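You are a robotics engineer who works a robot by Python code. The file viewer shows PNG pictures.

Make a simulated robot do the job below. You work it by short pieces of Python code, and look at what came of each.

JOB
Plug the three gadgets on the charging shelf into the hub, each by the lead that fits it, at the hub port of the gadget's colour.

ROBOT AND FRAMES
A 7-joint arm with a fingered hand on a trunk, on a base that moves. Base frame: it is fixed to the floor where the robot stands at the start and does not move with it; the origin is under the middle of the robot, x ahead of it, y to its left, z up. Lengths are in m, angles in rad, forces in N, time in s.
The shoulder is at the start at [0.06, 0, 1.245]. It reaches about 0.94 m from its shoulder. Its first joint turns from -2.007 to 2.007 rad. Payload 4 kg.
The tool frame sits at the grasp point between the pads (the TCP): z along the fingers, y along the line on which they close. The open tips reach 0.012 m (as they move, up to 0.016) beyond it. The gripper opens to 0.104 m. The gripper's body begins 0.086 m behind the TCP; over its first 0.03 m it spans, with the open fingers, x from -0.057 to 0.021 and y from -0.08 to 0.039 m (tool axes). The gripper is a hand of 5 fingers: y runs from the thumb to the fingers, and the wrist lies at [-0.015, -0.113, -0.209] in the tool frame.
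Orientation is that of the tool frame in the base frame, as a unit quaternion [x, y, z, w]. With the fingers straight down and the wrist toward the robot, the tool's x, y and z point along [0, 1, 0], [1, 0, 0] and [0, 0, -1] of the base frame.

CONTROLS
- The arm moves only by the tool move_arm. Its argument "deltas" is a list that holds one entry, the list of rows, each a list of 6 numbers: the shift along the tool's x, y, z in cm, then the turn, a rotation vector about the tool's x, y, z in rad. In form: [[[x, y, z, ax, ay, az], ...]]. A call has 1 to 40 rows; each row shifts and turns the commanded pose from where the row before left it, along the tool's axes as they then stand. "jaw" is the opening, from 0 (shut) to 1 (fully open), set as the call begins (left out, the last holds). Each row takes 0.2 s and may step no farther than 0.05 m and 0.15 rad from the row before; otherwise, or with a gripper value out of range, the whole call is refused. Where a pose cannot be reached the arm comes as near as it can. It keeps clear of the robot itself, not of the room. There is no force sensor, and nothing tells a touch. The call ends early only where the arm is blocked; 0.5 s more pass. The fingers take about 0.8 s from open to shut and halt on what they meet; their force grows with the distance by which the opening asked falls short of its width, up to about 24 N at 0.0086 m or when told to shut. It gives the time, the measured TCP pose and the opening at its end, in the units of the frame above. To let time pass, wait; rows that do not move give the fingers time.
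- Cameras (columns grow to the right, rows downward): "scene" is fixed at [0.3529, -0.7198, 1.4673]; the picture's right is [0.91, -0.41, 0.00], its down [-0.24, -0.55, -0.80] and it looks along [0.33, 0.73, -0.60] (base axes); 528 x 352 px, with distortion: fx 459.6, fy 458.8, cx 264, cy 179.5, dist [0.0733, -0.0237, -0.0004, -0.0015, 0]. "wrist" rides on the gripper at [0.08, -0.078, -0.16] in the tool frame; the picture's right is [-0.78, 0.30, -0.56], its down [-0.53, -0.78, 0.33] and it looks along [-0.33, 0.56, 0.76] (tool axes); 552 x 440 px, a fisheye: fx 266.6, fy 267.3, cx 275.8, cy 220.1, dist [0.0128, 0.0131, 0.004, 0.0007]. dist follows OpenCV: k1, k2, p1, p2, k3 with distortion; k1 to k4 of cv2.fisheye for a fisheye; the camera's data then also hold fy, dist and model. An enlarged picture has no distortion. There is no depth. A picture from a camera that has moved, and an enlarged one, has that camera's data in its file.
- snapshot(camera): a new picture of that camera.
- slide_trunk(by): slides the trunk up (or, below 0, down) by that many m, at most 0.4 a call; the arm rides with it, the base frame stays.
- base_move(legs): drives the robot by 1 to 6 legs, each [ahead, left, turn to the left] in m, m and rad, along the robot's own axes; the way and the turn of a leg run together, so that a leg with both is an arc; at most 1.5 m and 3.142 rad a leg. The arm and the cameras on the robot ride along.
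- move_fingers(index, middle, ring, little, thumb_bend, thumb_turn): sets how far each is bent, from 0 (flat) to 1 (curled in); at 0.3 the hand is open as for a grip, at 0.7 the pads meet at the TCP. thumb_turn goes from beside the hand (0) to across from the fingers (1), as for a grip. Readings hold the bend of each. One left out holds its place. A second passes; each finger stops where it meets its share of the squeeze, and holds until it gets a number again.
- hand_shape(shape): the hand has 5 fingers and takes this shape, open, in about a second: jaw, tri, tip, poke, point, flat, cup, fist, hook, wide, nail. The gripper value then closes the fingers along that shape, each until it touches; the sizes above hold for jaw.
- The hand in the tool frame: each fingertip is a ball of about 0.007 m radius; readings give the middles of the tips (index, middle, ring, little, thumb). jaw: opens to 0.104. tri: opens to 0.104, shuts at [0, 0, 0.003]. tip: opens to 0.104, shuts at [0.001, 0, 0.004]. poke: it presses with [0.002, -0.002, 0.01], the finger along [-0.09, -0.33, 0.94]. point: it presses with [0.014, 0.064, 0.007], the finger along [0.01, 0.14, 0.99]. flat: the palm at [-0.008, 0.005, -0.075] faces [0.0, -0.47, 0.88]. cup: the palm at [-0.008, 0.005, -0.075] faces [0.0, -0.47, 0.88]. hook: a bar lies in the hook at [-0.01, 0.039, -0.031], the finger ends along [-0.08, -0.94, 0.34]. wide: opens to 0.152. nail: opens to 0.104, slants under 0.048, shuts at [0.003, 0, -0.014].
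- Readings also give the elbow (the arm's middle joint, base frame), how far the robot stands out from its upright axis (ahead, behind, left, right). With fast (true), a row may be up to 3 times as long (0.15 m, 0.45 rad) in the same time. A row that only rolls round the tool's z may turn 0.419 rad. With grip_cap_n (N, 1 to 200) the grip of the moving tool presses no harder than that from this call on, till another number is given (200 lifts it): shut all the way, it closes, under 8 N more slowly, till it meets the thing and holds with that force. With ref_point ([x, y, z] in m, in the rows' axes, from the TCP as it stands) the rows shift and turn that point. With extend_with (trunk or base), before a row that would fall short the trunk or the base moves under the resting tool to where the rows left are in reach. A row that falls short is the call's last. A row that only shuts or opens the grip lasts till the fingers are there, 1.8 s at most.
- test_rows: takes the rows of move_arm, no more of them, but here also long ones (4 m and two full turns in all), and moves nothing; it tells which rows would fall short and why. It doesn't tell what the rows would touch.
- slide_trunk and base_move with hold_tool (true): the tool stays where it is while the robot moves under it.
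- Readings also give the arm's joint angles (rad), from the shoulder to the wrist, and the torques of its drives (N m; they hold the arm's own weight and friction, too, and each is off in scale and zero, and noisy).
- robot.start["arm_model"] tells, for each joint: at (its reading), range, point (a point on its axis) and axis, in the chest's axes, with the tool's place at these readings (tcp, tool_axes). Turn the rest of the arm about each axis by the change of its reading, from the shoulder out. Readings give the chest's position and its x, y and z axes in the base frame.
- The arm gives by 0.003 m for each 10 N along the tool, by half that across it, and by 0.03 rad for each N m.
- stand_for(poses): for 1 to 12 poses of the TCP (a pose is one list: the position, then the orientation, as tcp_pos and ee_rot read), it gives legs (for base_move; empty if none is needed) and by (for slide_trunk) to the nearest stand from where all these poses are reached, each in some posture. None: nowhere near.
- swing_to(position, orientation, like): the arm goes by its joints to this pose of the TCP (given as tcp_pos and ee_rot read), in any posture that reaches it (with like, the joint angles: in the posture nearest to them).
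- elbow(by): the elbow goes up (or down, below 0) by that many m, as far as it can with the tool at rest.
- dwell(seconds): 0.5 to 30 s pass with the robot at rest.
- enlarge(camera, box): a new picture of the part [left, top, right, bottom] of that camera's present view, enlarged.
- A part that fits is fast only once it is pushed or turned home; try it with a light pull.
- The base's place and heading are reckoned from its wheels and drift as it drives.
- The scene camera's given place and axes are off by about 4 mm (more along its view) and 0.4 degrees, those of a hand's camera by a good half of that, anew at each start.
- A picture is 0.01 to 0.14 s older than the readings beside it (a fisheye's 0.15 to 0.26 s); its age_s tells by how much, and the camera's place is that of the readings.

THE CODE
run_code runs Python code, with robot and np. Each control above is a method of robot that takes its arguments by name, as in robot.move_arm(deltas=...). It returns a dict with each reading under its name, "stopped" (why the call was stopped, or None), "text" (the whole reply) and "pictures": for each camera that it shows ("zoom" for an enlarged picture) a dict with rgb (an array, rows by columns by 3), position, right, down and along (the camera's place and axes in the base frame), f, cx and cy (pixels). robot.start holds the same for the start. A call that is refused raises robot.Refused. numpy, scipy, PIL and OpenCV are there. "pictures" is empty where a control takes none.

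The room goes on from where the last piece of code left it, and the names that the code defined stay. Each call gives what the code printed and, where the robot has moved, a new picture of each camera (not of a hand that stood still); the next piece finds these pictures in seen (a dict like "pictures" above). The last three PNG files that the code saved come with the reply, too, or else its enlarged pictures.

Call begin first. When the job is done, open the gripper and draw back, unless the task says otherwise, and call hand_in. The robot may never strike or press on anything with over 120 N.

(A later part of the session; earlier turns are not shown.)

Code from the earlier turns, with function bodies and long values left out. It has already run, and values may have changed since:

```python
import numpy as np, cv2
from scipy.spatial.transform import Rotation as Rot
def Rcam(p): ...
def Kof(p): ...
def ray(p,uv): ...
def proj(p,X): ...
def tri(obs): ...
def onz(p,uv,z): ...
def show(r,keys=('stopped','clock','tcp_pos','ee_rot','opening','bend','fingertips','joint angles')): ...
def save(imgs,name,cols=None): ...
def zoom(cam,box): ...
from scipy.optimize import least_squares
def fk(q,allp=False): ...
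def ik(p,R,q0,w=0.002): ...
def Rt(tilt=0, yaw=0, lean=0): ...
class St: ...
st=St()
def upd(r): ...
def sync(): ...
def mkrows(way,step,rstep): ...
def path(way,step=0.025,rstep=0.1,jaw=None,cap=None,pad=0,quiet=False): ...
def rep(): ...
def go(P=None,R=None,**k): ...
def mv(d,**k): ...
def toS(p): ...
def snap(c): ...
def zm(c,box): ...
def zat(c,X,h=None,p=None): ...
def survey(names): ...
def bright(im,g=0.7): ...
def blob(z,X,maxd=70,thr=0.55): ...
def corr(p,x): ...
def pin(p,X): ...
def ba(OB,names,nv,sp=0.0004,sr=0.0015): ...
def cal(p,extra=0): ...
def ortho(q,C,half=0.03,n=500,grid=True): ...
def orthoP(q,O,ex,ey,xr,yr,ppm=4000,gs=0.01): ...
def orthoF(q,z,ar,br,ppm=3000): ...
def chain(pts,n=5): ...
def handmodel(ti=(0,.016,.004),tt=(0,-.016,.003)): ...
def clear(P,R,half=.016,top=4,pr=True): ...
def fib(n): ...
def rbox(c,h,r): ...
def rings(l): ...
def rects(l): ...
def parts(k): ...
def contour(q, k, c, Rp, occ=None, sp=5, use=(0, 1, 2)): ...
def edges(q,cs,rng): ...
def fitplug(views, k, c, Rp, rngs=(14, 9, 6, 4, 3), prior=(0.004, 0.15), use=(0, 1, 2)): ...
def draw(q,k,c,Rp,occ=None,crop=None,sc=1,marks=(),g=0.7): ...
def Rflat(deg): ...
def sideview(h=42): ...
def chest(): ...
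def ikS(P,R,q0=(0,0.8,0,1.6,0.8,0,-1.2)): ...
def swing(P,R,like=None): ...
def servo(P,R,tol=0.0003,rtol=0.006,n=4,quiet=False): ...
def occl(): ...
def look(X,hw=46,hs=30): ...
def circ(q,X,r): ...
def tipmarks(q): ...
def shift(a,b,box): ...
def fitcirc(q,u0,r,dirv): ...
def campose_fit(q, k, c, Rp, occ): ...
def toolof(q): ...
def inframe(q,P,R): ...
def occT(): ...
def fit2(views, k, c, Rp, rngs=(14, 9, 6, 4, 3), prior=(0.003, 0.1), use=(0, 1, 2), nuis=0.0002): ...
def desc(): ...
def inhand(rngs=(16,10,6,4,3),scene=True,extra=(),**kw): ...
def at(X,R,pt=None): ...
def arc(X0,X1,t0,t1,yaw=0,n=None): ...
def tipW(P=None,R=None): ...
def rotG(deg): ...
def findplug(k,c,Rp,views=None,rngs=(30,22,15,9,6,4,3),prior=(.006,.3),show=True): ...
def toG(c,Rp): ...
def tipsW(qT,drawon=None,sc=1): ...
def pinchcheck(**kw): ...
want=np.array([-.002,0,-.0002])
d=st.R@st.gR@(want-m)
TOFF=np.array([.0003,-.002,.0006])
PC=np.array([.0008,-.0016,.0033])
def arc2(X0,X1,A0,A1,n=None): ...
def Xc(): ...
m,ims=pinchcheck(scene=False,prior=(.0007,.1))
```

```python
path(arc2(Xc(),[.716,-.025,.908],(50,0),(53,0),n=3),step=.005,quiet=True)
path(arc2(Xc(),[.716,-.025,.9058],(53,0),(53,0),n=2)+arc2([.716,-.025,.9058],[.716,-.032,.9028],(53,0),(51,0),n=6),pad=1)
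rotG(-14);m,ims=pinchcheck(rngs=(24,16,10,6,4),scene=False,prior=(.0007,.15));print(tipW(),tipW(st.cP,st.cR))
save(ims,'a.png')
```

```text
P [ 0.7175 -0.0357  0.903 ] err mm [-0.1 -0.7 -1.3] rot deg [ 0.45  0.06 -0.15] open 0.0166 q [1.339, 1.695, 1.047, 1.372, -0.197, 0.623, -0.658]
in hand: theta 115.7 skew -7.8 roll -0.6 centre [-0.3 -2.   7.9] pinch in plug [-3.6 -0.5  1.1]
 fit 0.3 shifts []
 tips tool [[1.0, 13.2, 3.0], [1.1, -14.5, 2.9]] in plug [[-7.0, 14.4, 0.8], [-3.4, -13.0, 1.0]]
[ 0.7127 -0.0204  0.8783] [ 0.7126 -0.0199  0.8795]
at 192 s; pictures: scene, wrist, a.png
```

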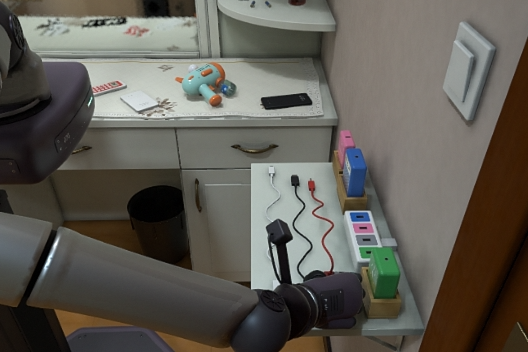

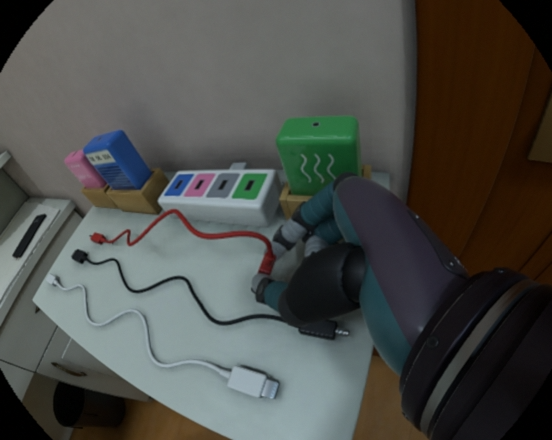

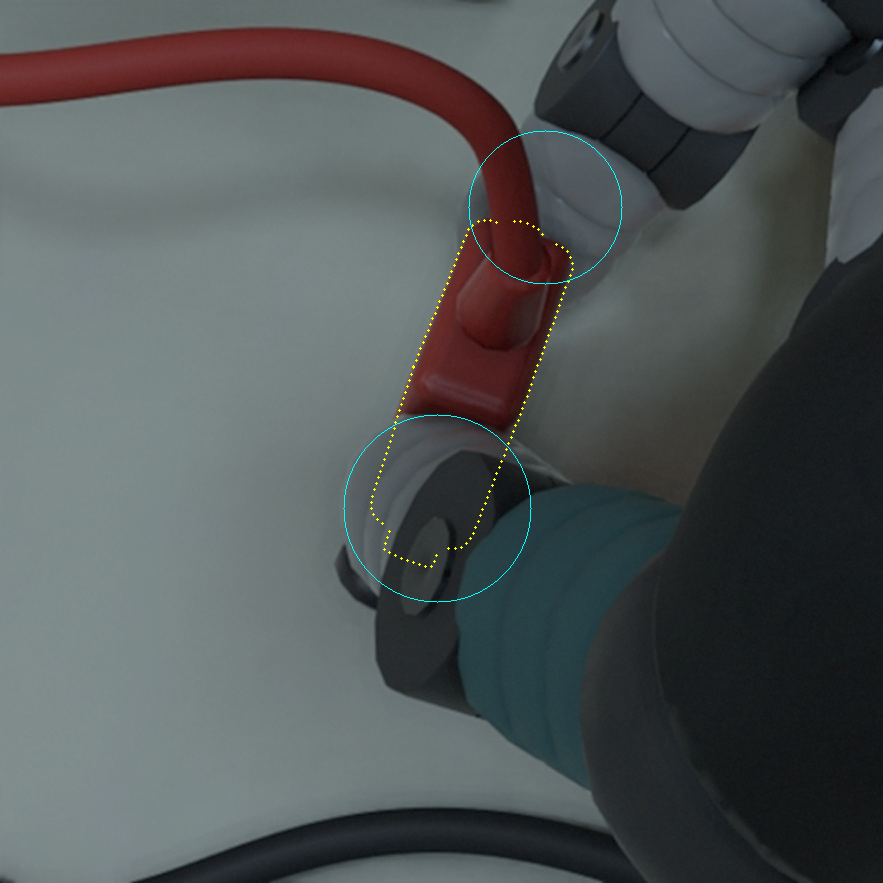

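```python
path(arc2(Xc(),[.716,-.0365,.9008],(51,0),(43,0),n=8),pad=1)
rotG(-18);m,ims=pinchcheck(rngs=(24,16,10,6,4),scene=False,prior=(.0007,.15));print(tipW(),tipW(st.cP,st.cR))
save(ims,'a.png')
```

```text
P [ 0.7165 -0.039   0.9023] err mm [-1.1  0.4 -0.4] rot deg [ 0.55  0.31 -0.08] open 0.0166 q [1.318, 1.609, 1.004, 1.443, -0.239, 0.51, -0.637]
in hand: theta 95.0 skew -1.4 roll -3.9 centre [ 1.4 -1.   7.8] pinch in plug [-3.6 -0.9  1.5]
 fit 0.31 shifts []
 tips tool [[0.6, 11.1, 4.0], [1.2, -14.5, 3.0]] in plug [[-4.0, 12.1, 0.3], [-4.4, -13.5, 1.6]]
[ 0.7149 -0.0191  0.8805] [ 0.716  -0.0196  0.8808]
at 194 s; pictures: scene, wrist, a.png
```

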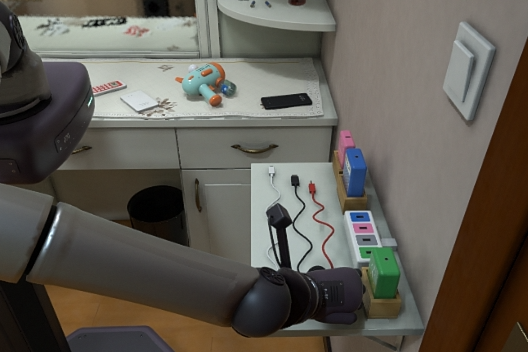

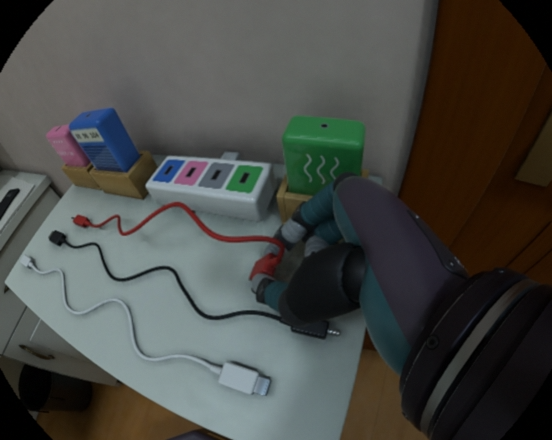

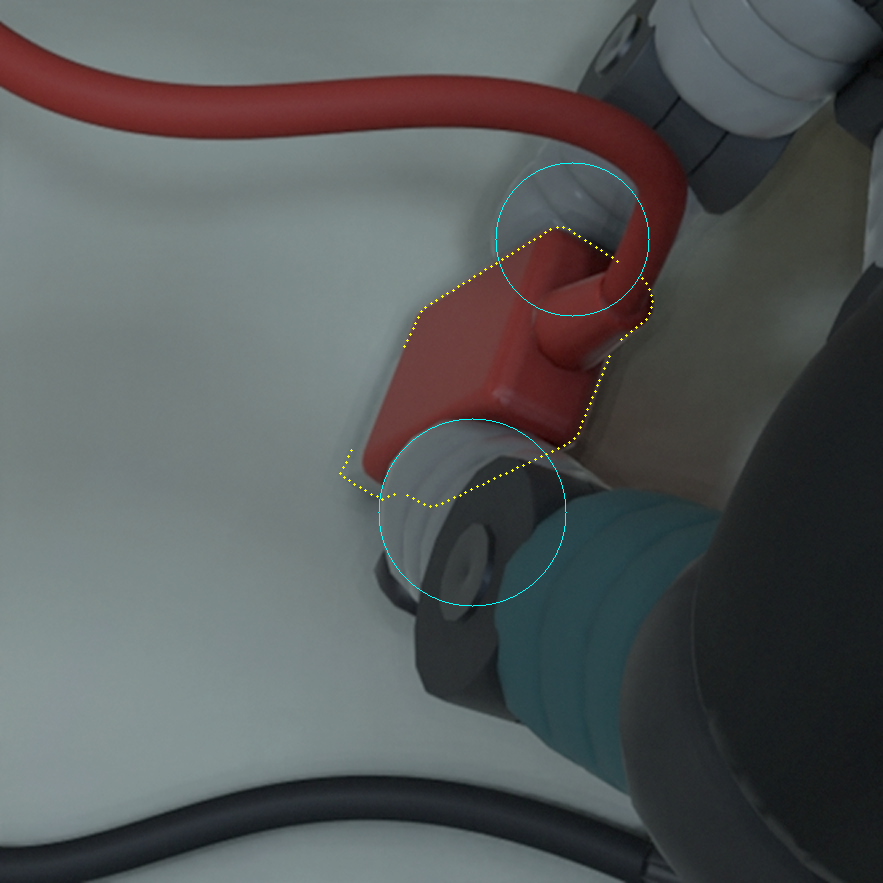

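```python
path(arc2(Xc(),[.716,-.038,.9000],(43,0),(29,0),n=8),pad=1)
rotG(-17);m,ims=pinchcheck(rngs=(24,16,10,6,4),scene=False,prior=(.0007,.15))
path(arc2(Xc(),[.716,-.038,.925],(29,0),(29,0),n=4)+arc2([.716,-.038,.925],[.716,-.01,.975],(29,0),(-10,0)),pad=1)
m,im2=pinchcheck(rngs=(16,10,6,4,3),prior=(.002,.15))
save(ims+im2,'a.png')
```

```text
P [ 0.7171 -0.0393  0.9024] err mm [-0.5  1.  -0.1] rot deg [ 0.34  0.1  -0.35] open 0.0165 q [1.232, 1.426, 0.89, 1.585, -0.295, 0.269, -0.572]
in hand: theta 79.0 skew -3.3 roll -2.6 centre [ 1.8 -1.1  7.6] pinch in plug [-3.7 -1.1  0.9]
 fit 0.37 shifts []
 tips tool [[1.0, 11.6, 3.9], [0.1, -14.7, 2.5]] in plug [[-4.5, 12.4, -0.5], [-4.5, -13.9, 1.3]]
P [ 0.7163 -0.0103  0.977 ] err mm [-1.3 -0.1 -1.4] rot deg [-0.06  0.17 -0.37] open 0.0165 q [0.281, 0.752, 0.04, 1.939, 0.038, -0.215, -0.358]
in hand: theta 82.7 skew 2.0 roll -5.4 centre [ 1.4 -2.2  7.2] pinch in plug [-3.2  0.4  0.6]
 fit 0.21 shifts [array([ 0. ,  0.4, -0.2])]
 tips tool [[0.9, 11.0, 4.2], [0.5, -14.7, 2.7]] in plug [[-2.6, 13.3, -1.1], [-5.0, -12.2, 1.4]]
at 201 s; pictures: scene, wrist
```

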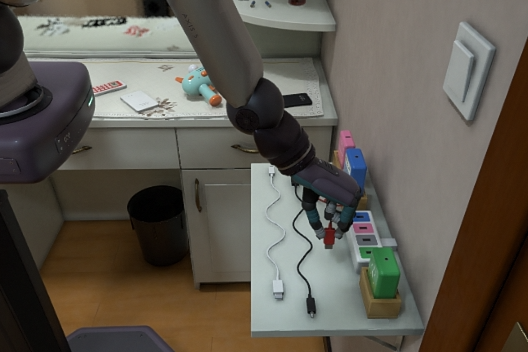

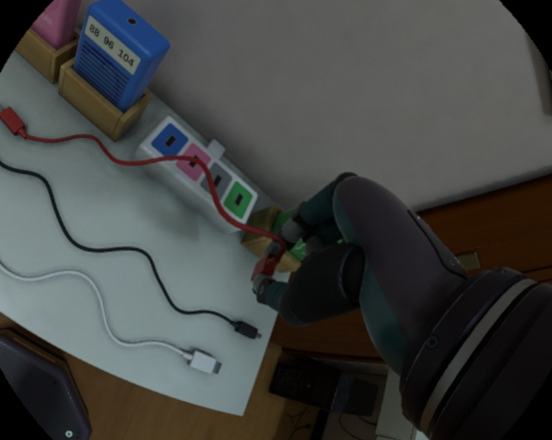

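```python
go(jaw=0,cap=17,pad=3,quiet=True)
m,ims=pinchcheck(rngs=(12,8,5,3),prior=(.002,.15));print(st.r['opening'])
save(ims,'c.png')
```

```text
in hand: theta 84.9 skew 1.0 roll -6.5 centre [ 0.3 -2.5  5.8] pinch in plug [-1.7  0.5 -0.2]
 fit 0.26 shifts [array([ 0.1,  0.4, -0.2])]
 tips tool [[0.3, 11.4, 4.1], [0.9, -14.3, 2.9]] in plug [[-1.5, 13.8, -1.7], [-3.1, -11.8, 0.5]]
0.0156
at 203 s; pictures: scene, wrist, c.png
```

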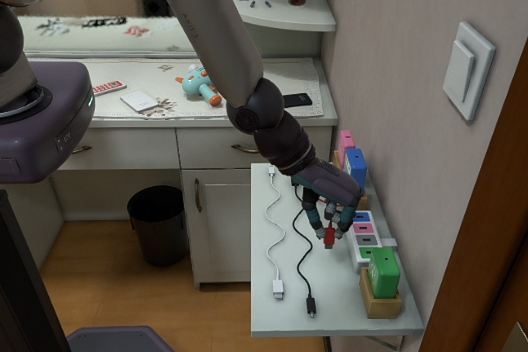

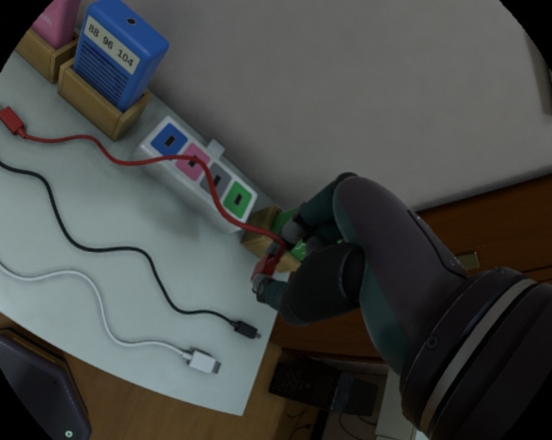

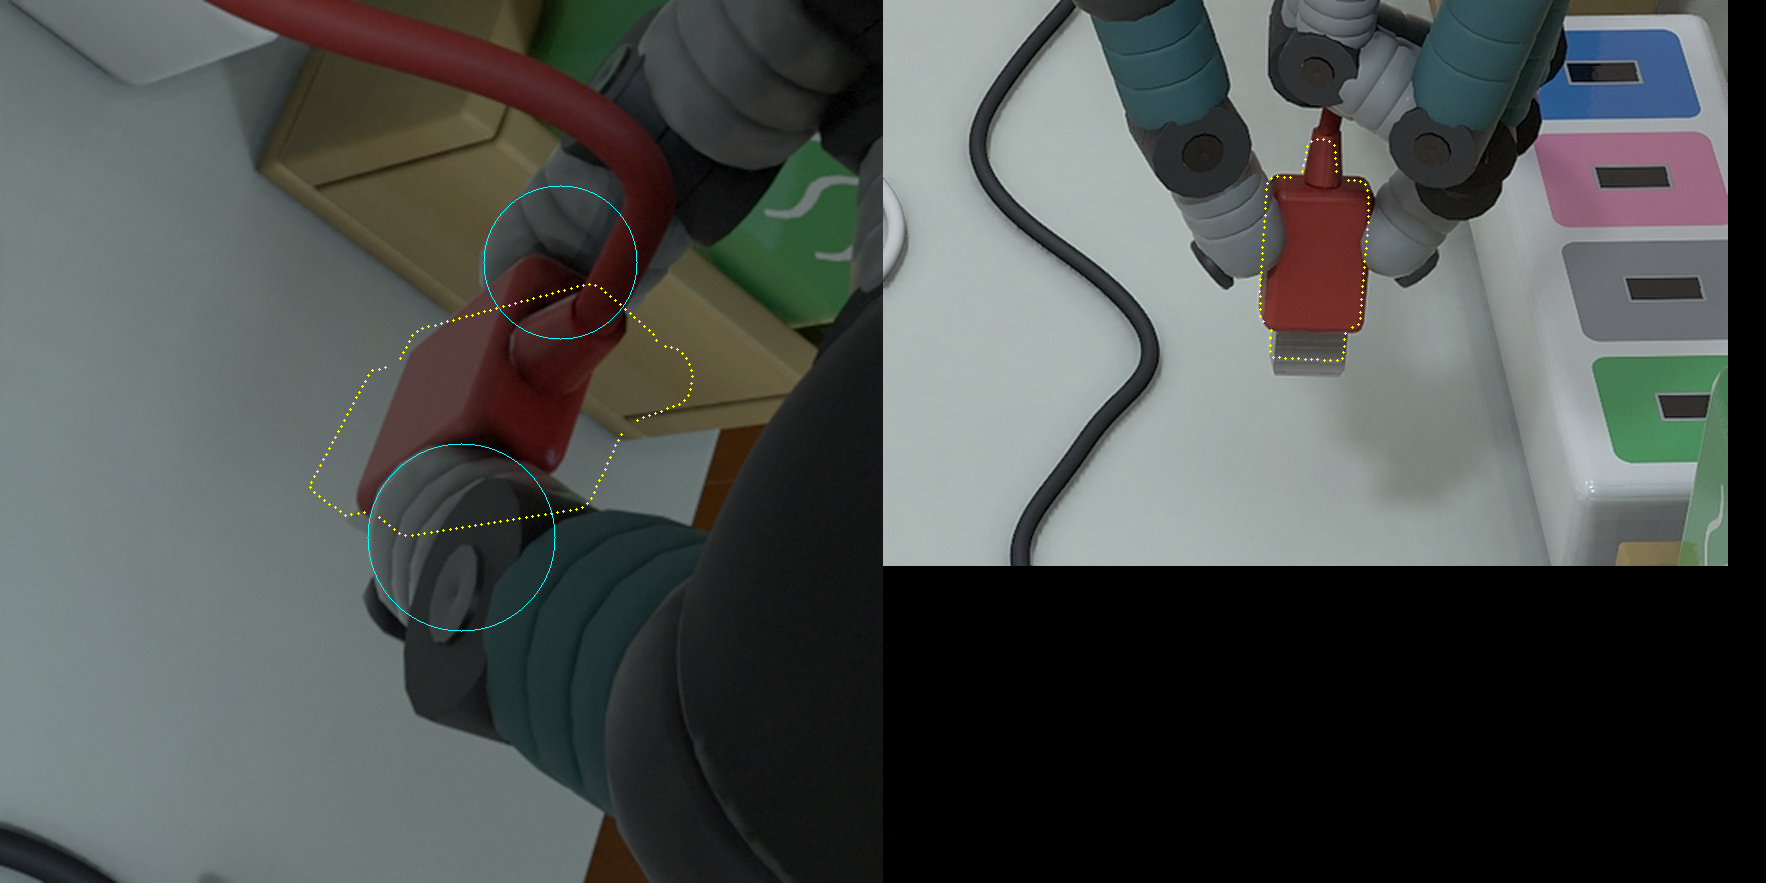

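```python
def score(vs,k,c,Rp,sh=None):
    tot=0;n=0
    for i,(q,o,fr) in enumerate(vs):
        cs=contour(q,k,c+(0 if sh is None else sh[i]),Rp,o)
        if len(cs)<3: continue
        e,wt=edges(q,cs,3);d=np.linalg.norm(e-np.array([s[1] for s in cs]),axis=1);tot+=(wt*np.exp(-.5*(d/1.3)**2)).sum();n+=len(cs)
    return tot/max(n,1)
def inhand(rngs=(14,9,6,4,3),scene=True,search=(0,),prior=(.0015,.1),X=None,**kw):
    upd(robot.dwell(seconds=.5));X=st.P+st.R@(st.gc+.004*st.gR[:,0]) if X is None else X;o=occT()
    qw=cal(zat('wrist',X,46));qs=cal(zat('scene',X,30));P,R=toolof(qw);st.last=(qw,qs,P,R)
    vs=[(inframe(qw,P,R),o,0)]+([(inframe(qs,P,R),o,1)] if scene else []);best=None
    for dg in search:
        Q=Rot.from_euler('y',-dg,degrees=True).as_matrix()
        c,Rp,sh,e=fit2(vs,st.k,PC+Q@(st.gc-PC),Q@st.gR,rngs,prior,**kw);s=score(vs,st.k,c,Rp,sh)
        if best is None or s>best[0]: best=(s,c,Rp,sh)
    s,st.gc,st.gR,sh=best;st.sh=sh;st.vs=vs;desc();print('  score',round(s,2),'shift',[(1000*x).round(1) for x in sh[1:]],'t',st.r['clock'])
    return [draw(q,st.k,st.gc+x,st.gR,o,sc=1.55) for (q,o,_),x in zip(vs,sh)]
def desc():
    u=st.gR[:,0];th=np.degrees(np.arctan2(u[2],u[0]));pc=st.gR.T@(PC-st.gc)
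    print(f'in hand: theta {th:.1f} skew {np.degrees(np.arcsin(u[1])):.1f} roll {np.degrees(np.arcsin(st.gR[1,2])):.1f} centre',(1000*st.gc).round(1),'pinch in plug',(1000*pc).round(1))
ims=inhand(search=(8,16,24));robot.dwell(seconds=5);ims+=inhand()
save(ims,'a.png',2)
```

```text
in hand: theta 99.0 skew -2.0 roll -2.9 centre [ 1.3 -2.   6.9] pinch in plug [-3.4  0.3  1.1]
  score 0.86 shift [array([ 0. ,  0.2, -0.1])] t 203.1
in hand: theta 99.3 skew -2.0 roll -2.4 centre [ 1.3 -1.9  6.9] pinch in plug [-3.4  0.2  1. ]
  score 0.84 shift [array([ 0. ,  0.1, -0.1])] t 208.6
at 209 s; pictures: scene, wrist, a.png
```

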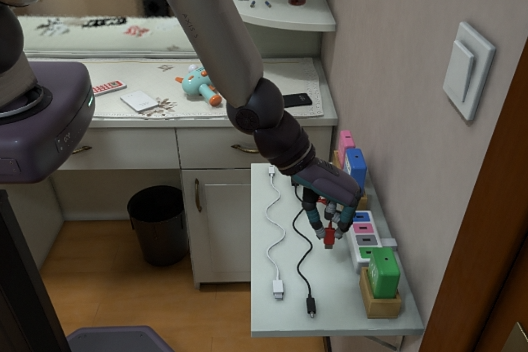

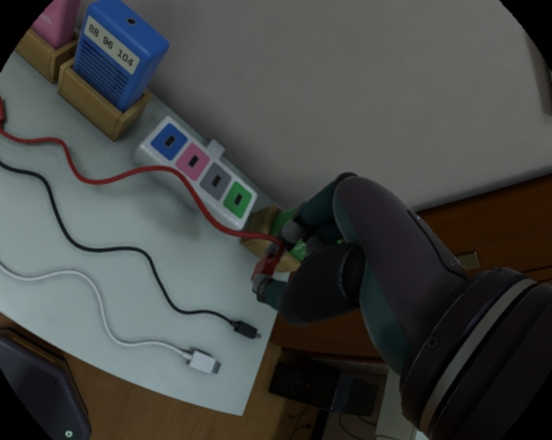

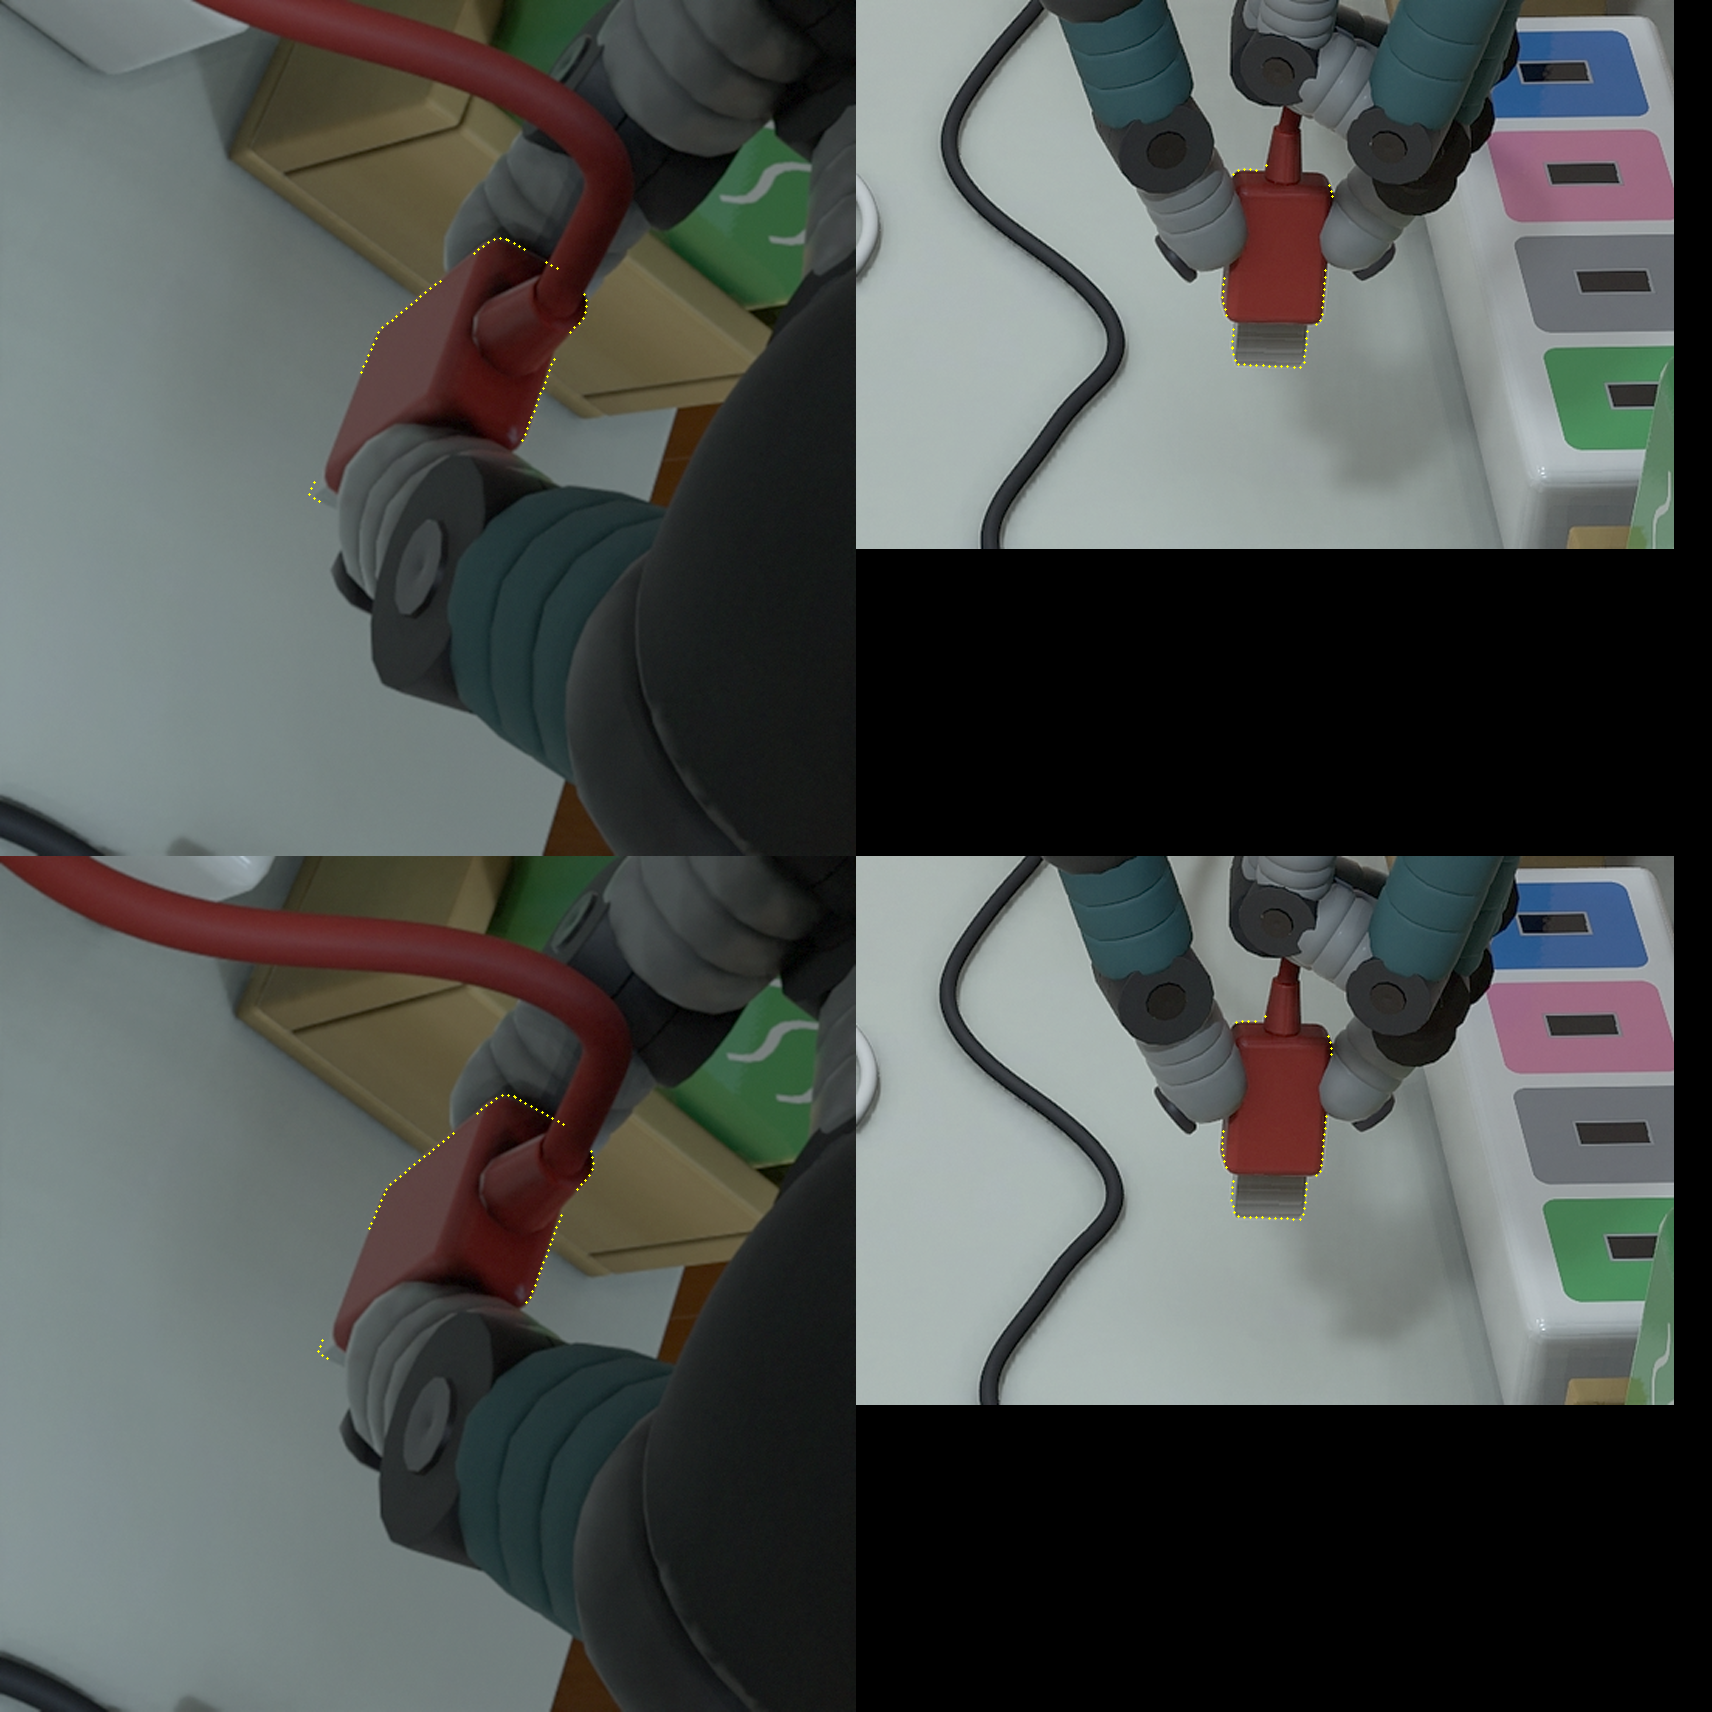

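```python
path(arc2(Xc(),[.716,-.02,.92],(-10,0),(40,0)),quiet=True)
ims=inhand(scene=False,prior=(.0007,.1),search=(0,8))
path(arc2(Xc(),[.716,-.02,.9035],(40,0),(40,0),n=5)+arc2([.716,-.02,.9035],[.716,-.026,.9000],(40,0),(27,0),n=10),pad=1)
ims+=inhand(scene=False,prior=(.0007,.1),search=(-10,-18,-25))
go(jaw=0,cap=24,pad=3,quiet=True)
path(arc2(Xc(),[.716,-.026,.915],(27,0),(27,0),n=5),quiet=True)
ims+=inhand(scene=False,prior=(.0007,.1),search=(0,8,16))
save(ims,'a.png',2)
```

```text
in hand: theta 100.4 skew -1.6 roll -1.1 centre [ 1.1 -1.9  7.4] pinch in plug [-4.   0.2  1.1]
  score 0.87 shift [] t 212.8
P [ 0.7164 -0.0286  0.9026] err mm [-1.2 -0.4  0. ] rot deg [ 0.49  0.32 -0.36] open 0.0155 q [1.201, 1.391, 0.866, 1.623, -0.337, 0.209, -0.504]
in hand: theta 86.9 skew 3.5 roll 4.5 centre [ 2.1 -1.2  7. ] pinch in plug [-3.8 -0.2  1.1]
  score 0.71 shift [] t 216.7
in hand: theta 95.7 skew 1.2 roll -0.0 centre [ 1.2 -1.2  7.8] pinch in plug [-4.4 -0.3  0.9]
  score 0.77 shift [] t 219.4
at 219 s; pictures: scene, wrist, a.png
```

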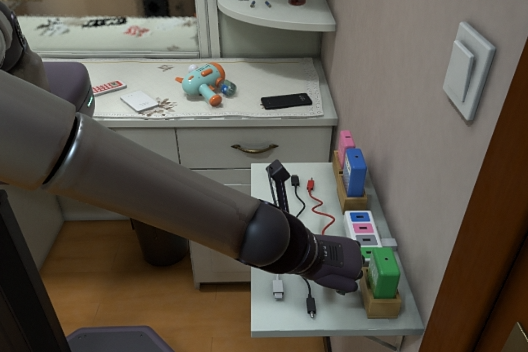

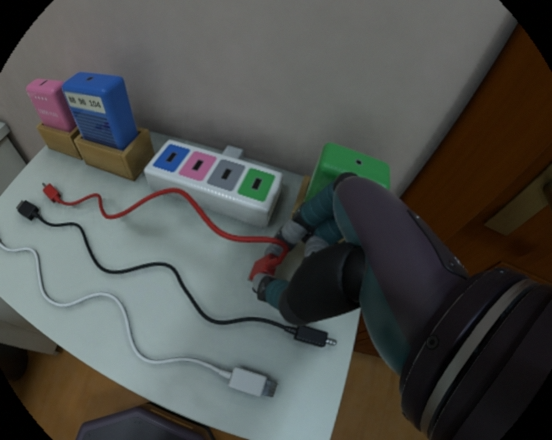

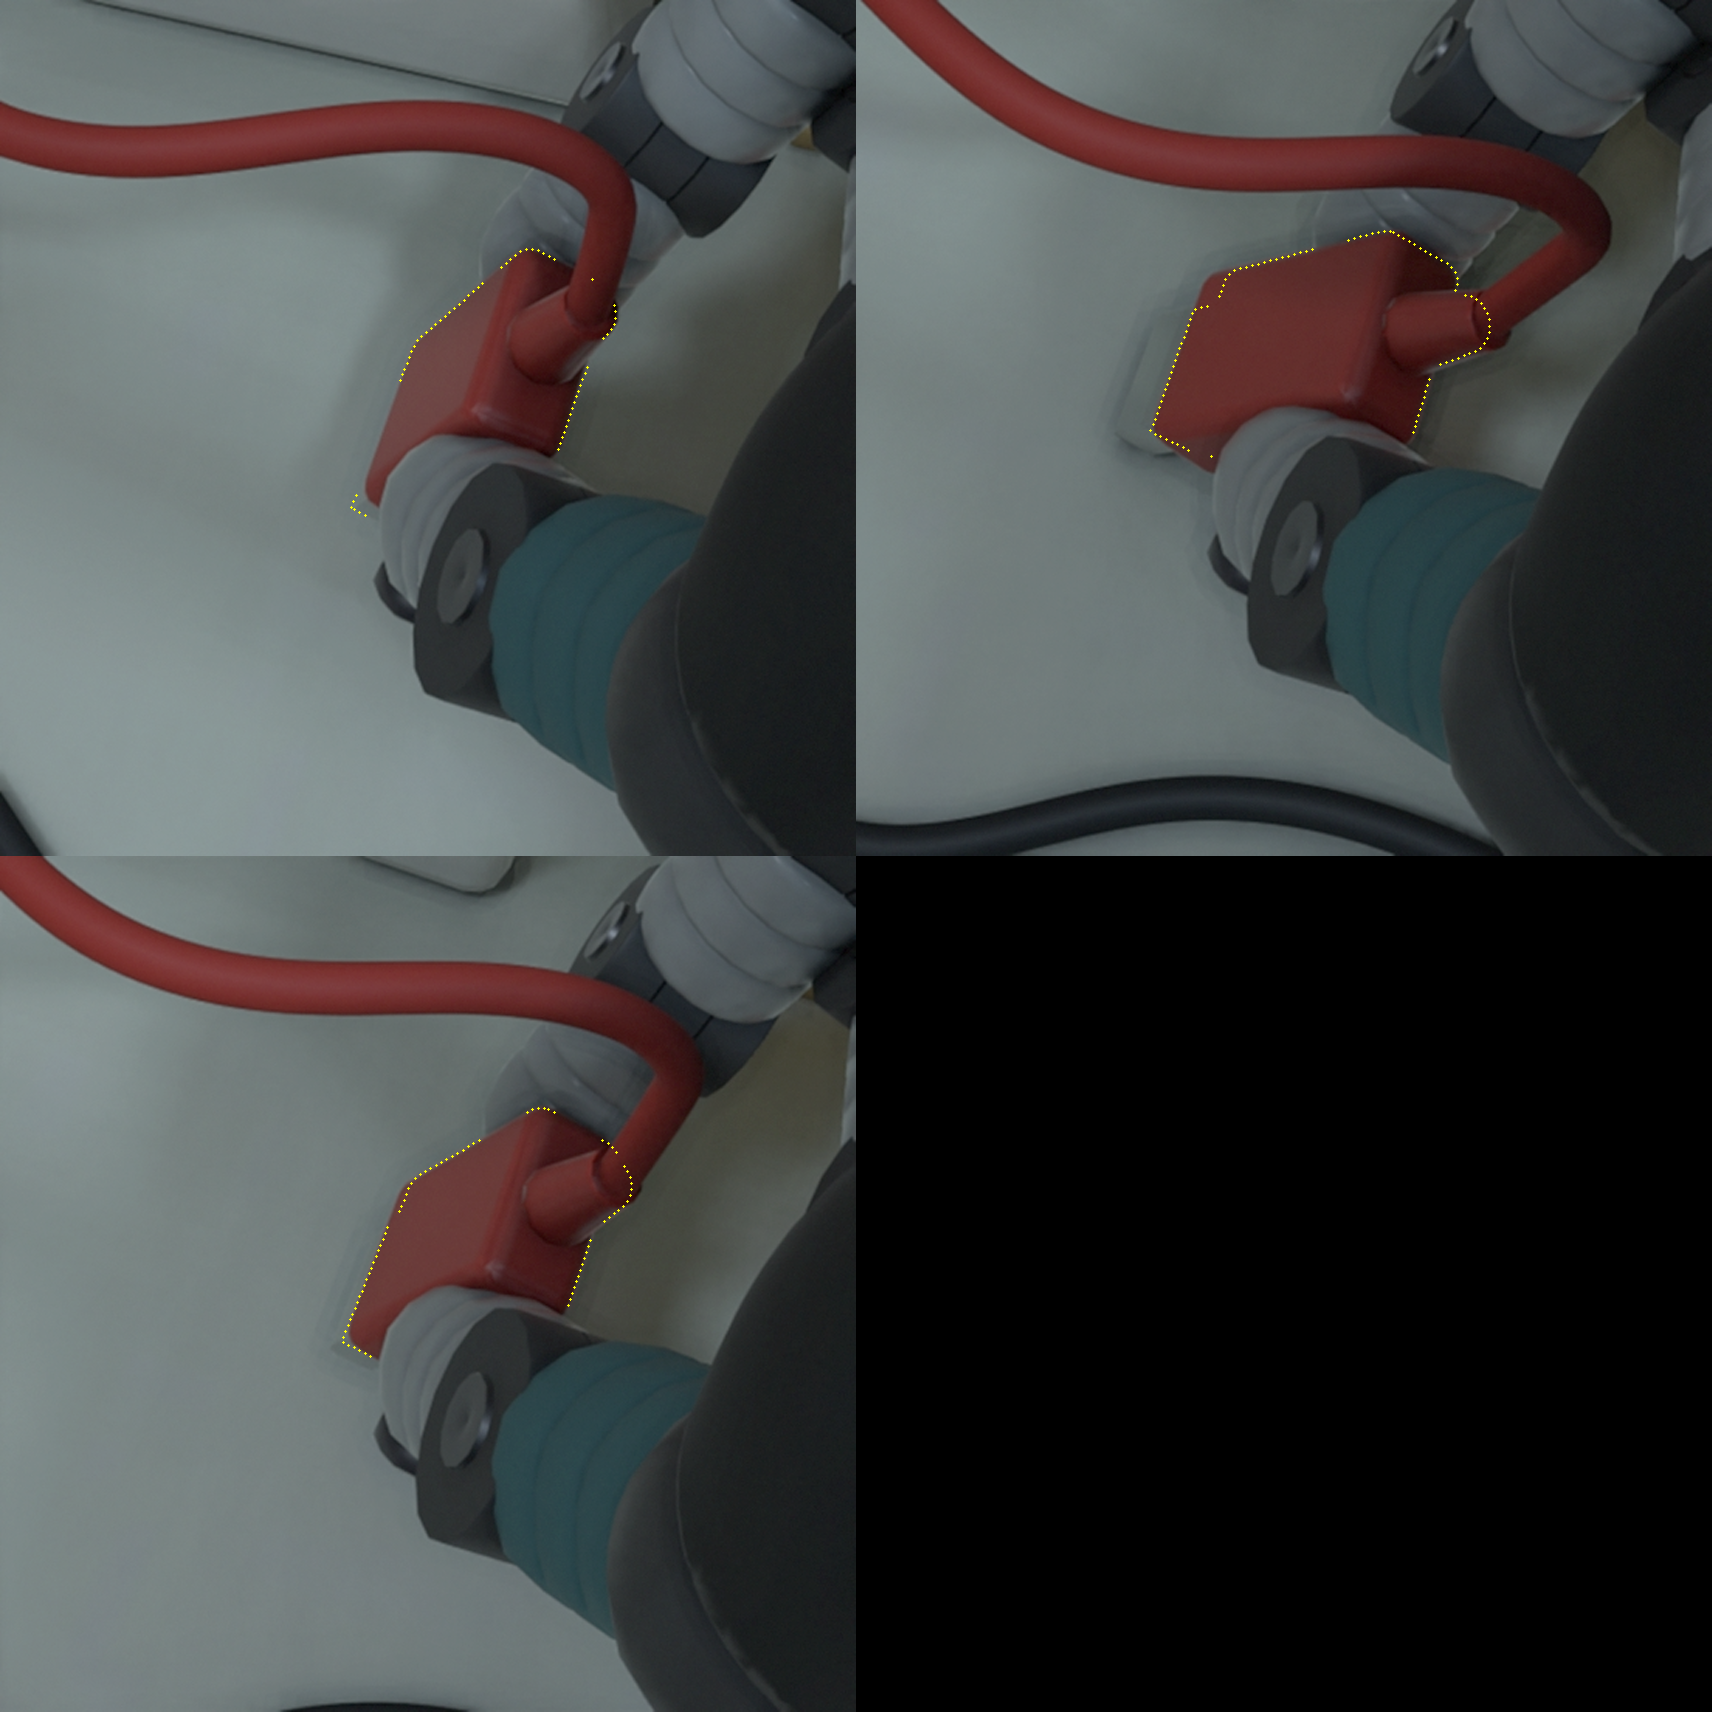

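```python
go(jaw=0,cap=17,pad=1,quiet=True)
path(arc2(Xc(),[.716,-.026,.9030],(27,0),(27,0),n=4)+arc2([.716,-.026,.9030],[.716,-.031,.8990],(27,0),(15,0),n=12),pad=1)
ims=inhand(scene=False,prior=(.0007,.1),search=(-25,-32,-40))
path(arc2(Xc(),[.716,-.031,.915],(15,0),(15,0),n=6),quiet=True)
ims+=inhand(scene=False,prior=(.0007,.1),search=(8,16,24,32))
path(arc2(Xc(),[.72,-.0,.96],(15,0),(-10,0)),quiet=True)
ims+=inhand(search=(-5,0,5))
save(ims,'a.png',2)
```

```text
P [ 0.7177 -0.0314  0.9032] err mm [0.1 1.2 1.2] rot deg [ 0.31  0.26 -0.46] open 0.0106 q [1.028, 1.204, 0.684, 1.717, -0.319, 0.007, -0.431]
in hand: theta 77.7 skew 6.3 roll -7.1 centre [ 2.3 -1.2  6.5] pinch in plug [-3.5  0.1  0.8]
  score 0.21 shift [] t 224.7
in hand: theta 94.3 skew 4.4 roll -4.9 centre [ 1.2 -1.4  7.4] pinch in plug [-4.   0.2  0.7]
  score 0.35 shift [] t 226.7
in hand: theta 101.8 skew 6.0 roll -10.5 centre [ 1.2 -2.4  6.4] pinch in plug [-2.9  1.2  0.8]
  score 0.37 shift [array([-0. , -0.2,  0.1])] t 229.6
at 230 s; pictures: scene, wrist, a.png
```

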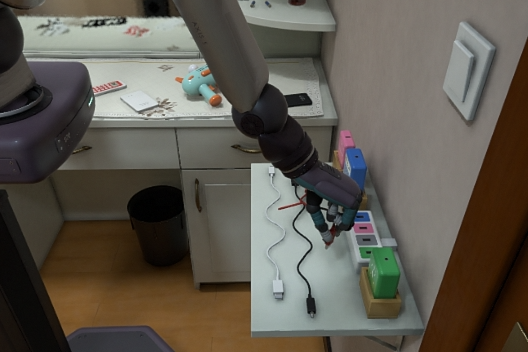

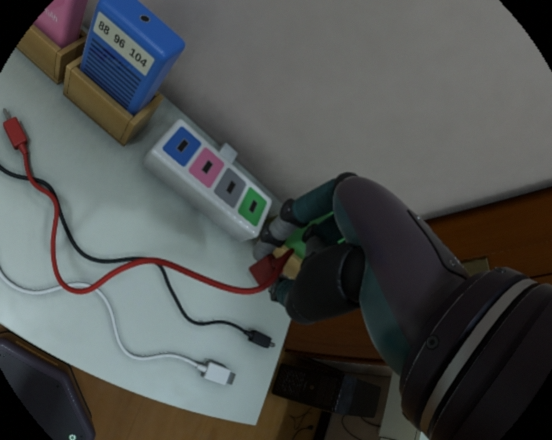

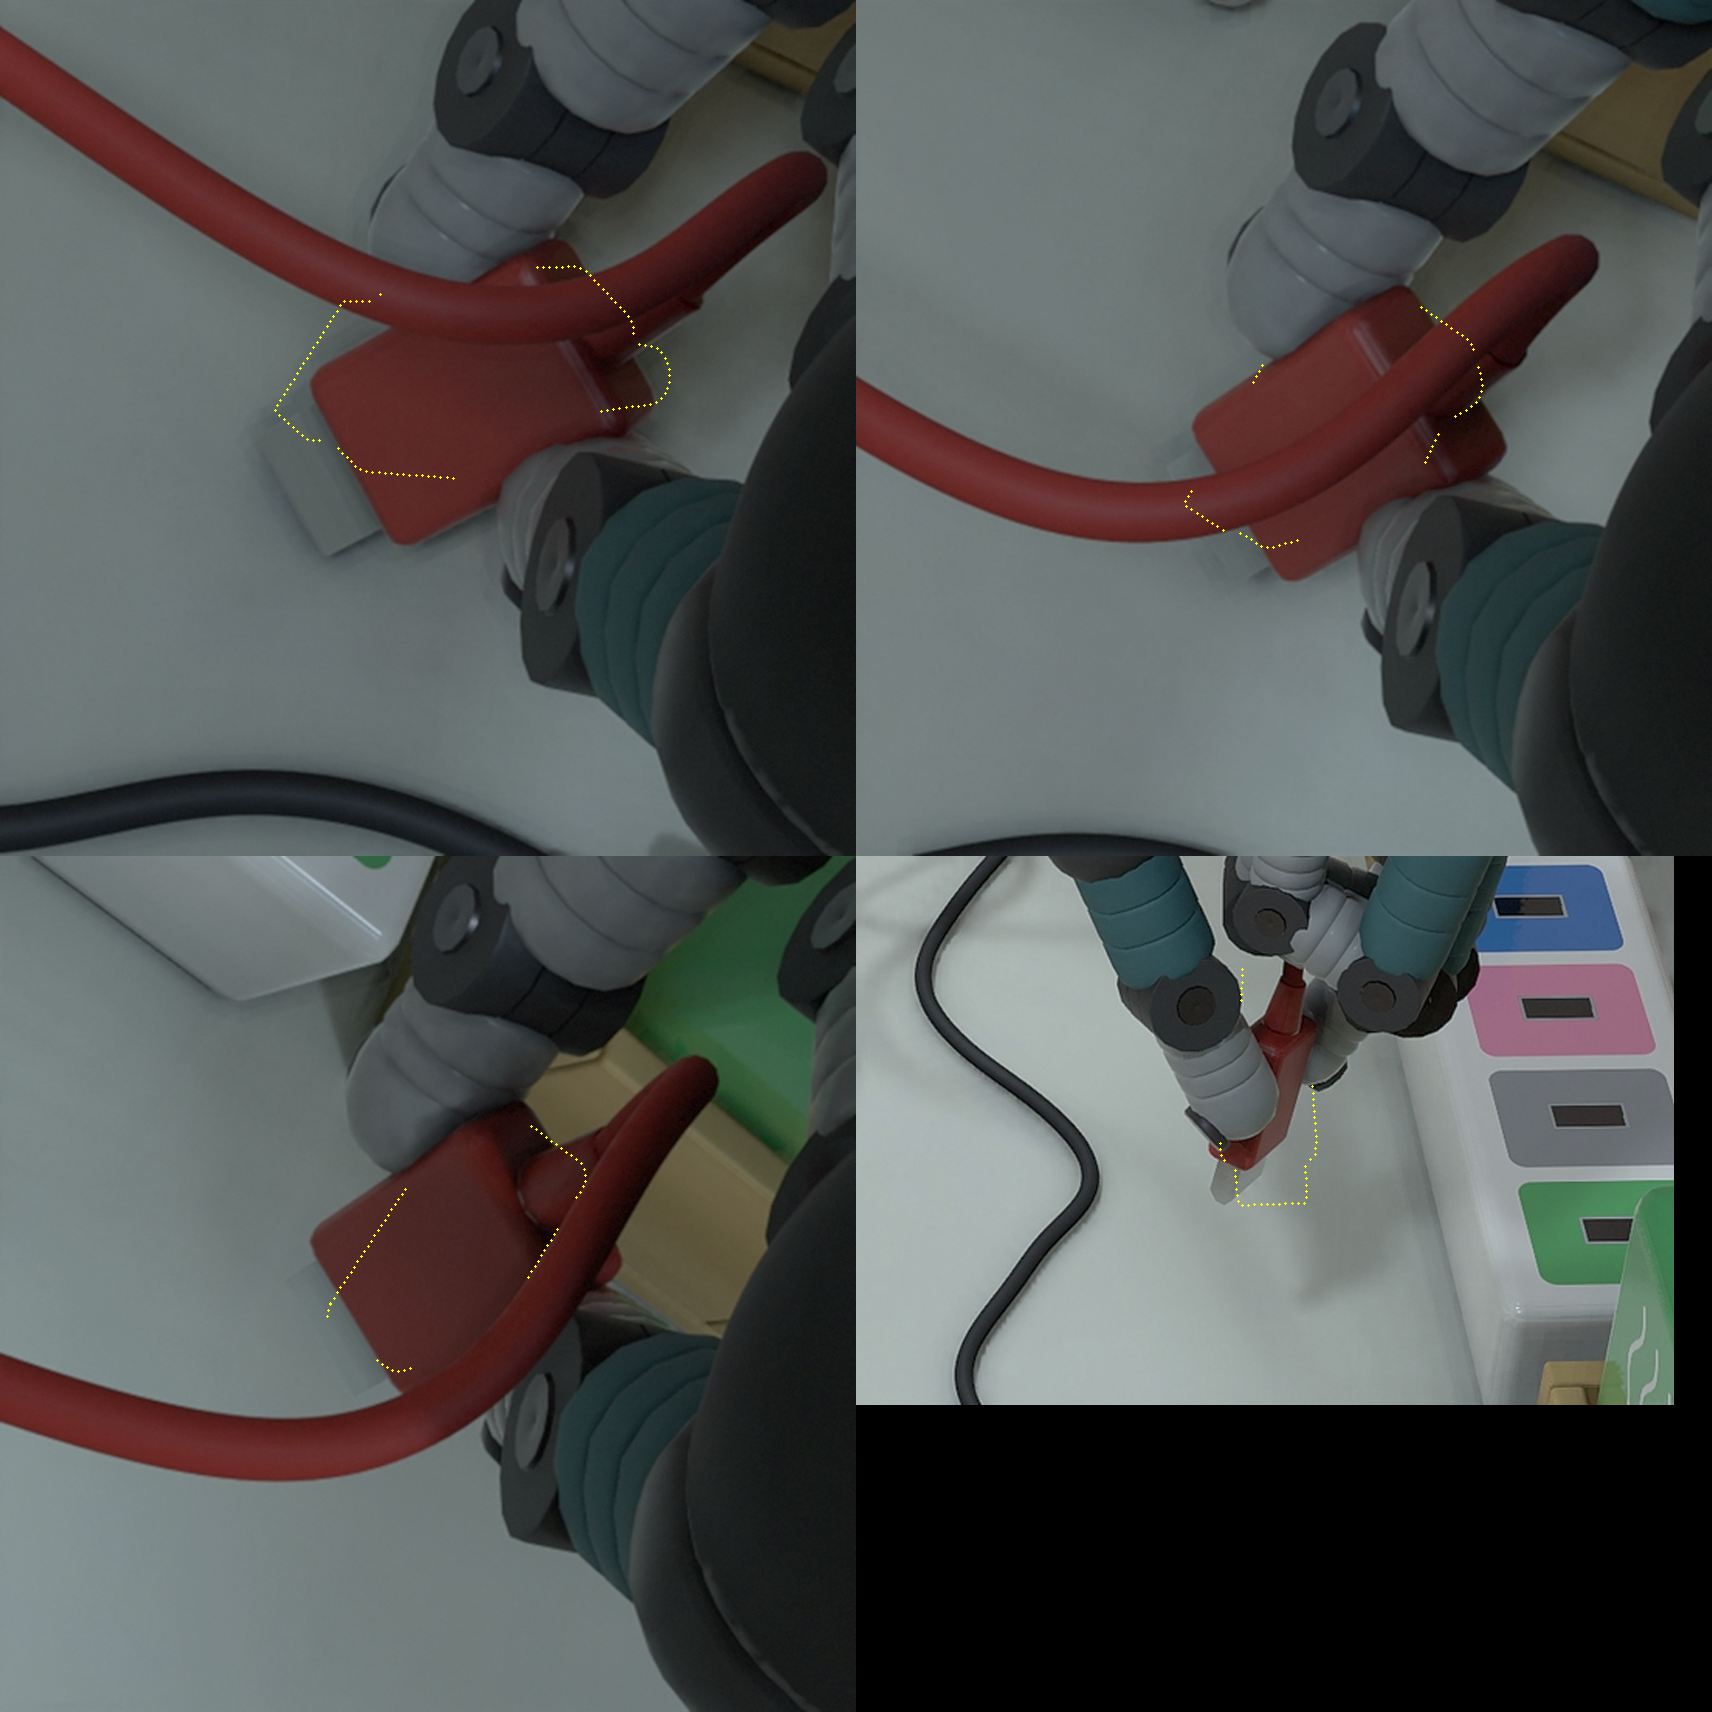

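```python
print(st.r['fingertips'],st.r['opening'])
def Gmake(theta,roll=0,skew=0,u=-.0035,w=0.,pc=None):
    # plug axes in the tool: u tip, v across (about +y), w = u x v
    R=Rot.from_euler('y',-theta,degrees=True).as_matrix()@Rot.from_euler('z',skew,degrees=True).as_matrix()@Rot.from_euler('x',roll,degrees=True).as_matrix()
    st.gR=R;st.gc=(PC if pc is None else pc)-R@[u,0,w]
go(at([.72,-.01,.918],st.cR),step=.008)
Gmake(85,-55);ims=inhand(search=(-8,0,8),prior=(.002,.25),rngs=(24,16,10,6,4,3));print(st.r['fingertips'])
go(jaw=0,cap=8,pad=5,quiet=True);print(st.r['fingertips'],st.r['opening'])
ims+=inhand(prior=(.002,.25),rngs=(24,16,10,6,4,3))
save(ims,'a.png',2)
```

```text
[[0.0095, 0.0089, 0.002], [-0.0081, -0.0018, -0.0591], [-0.0259, -0.0047, -0.0666], [-0.037, -0.0058, -0.0702], [-0.0108, -0.0075, 0.0002]] 0.0104
P [ 0.7225 -0.0102  0.9217] err mm [0.9 0.  0.3] rot deg [-0.05  0.19 -0.12] open 0.0104 q [0.284, 0.913, 0.047, 1.881, 0.037, -0.318, -0.363]
in hand: theta 97.5 skew -0.7 roll 56.0 centre [ 2.7 -4.3  0.3] pinch in plug [3.2 0.3 3.1]
  score 0.64 shift [array([ 0.1, -0.1, -0.1])] t 231.7
[[0.0095, 0.0089, 0.002], [-0.0081, -0.0018, -0.0591], [-0.0259, -0.0047, -0.0666], [-0.037, -0.0058, -0.0702], [-0.0108, -0.0075, 0.0002]]
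[[0.001, 0.0125, 0.004], [-0.0081, -0.0018, -0.0591], [-0.0259, -0.0047, -0.0666], [-0.037, -0.0058, -0.0702], [-0.0088, -0.0132, 0.0022]] 0.0119
in hand: theta 96.8 skew -0.2 roll 22.9 centre [ 1.  -5.7  0.2] pinch in plug [3.1 3.9 1.5]
  score 0.55 shift [array([ 0. ,  0.2, -0.1])] t 233.7
at 234 s; pictures: scene, wrist, a.png
```

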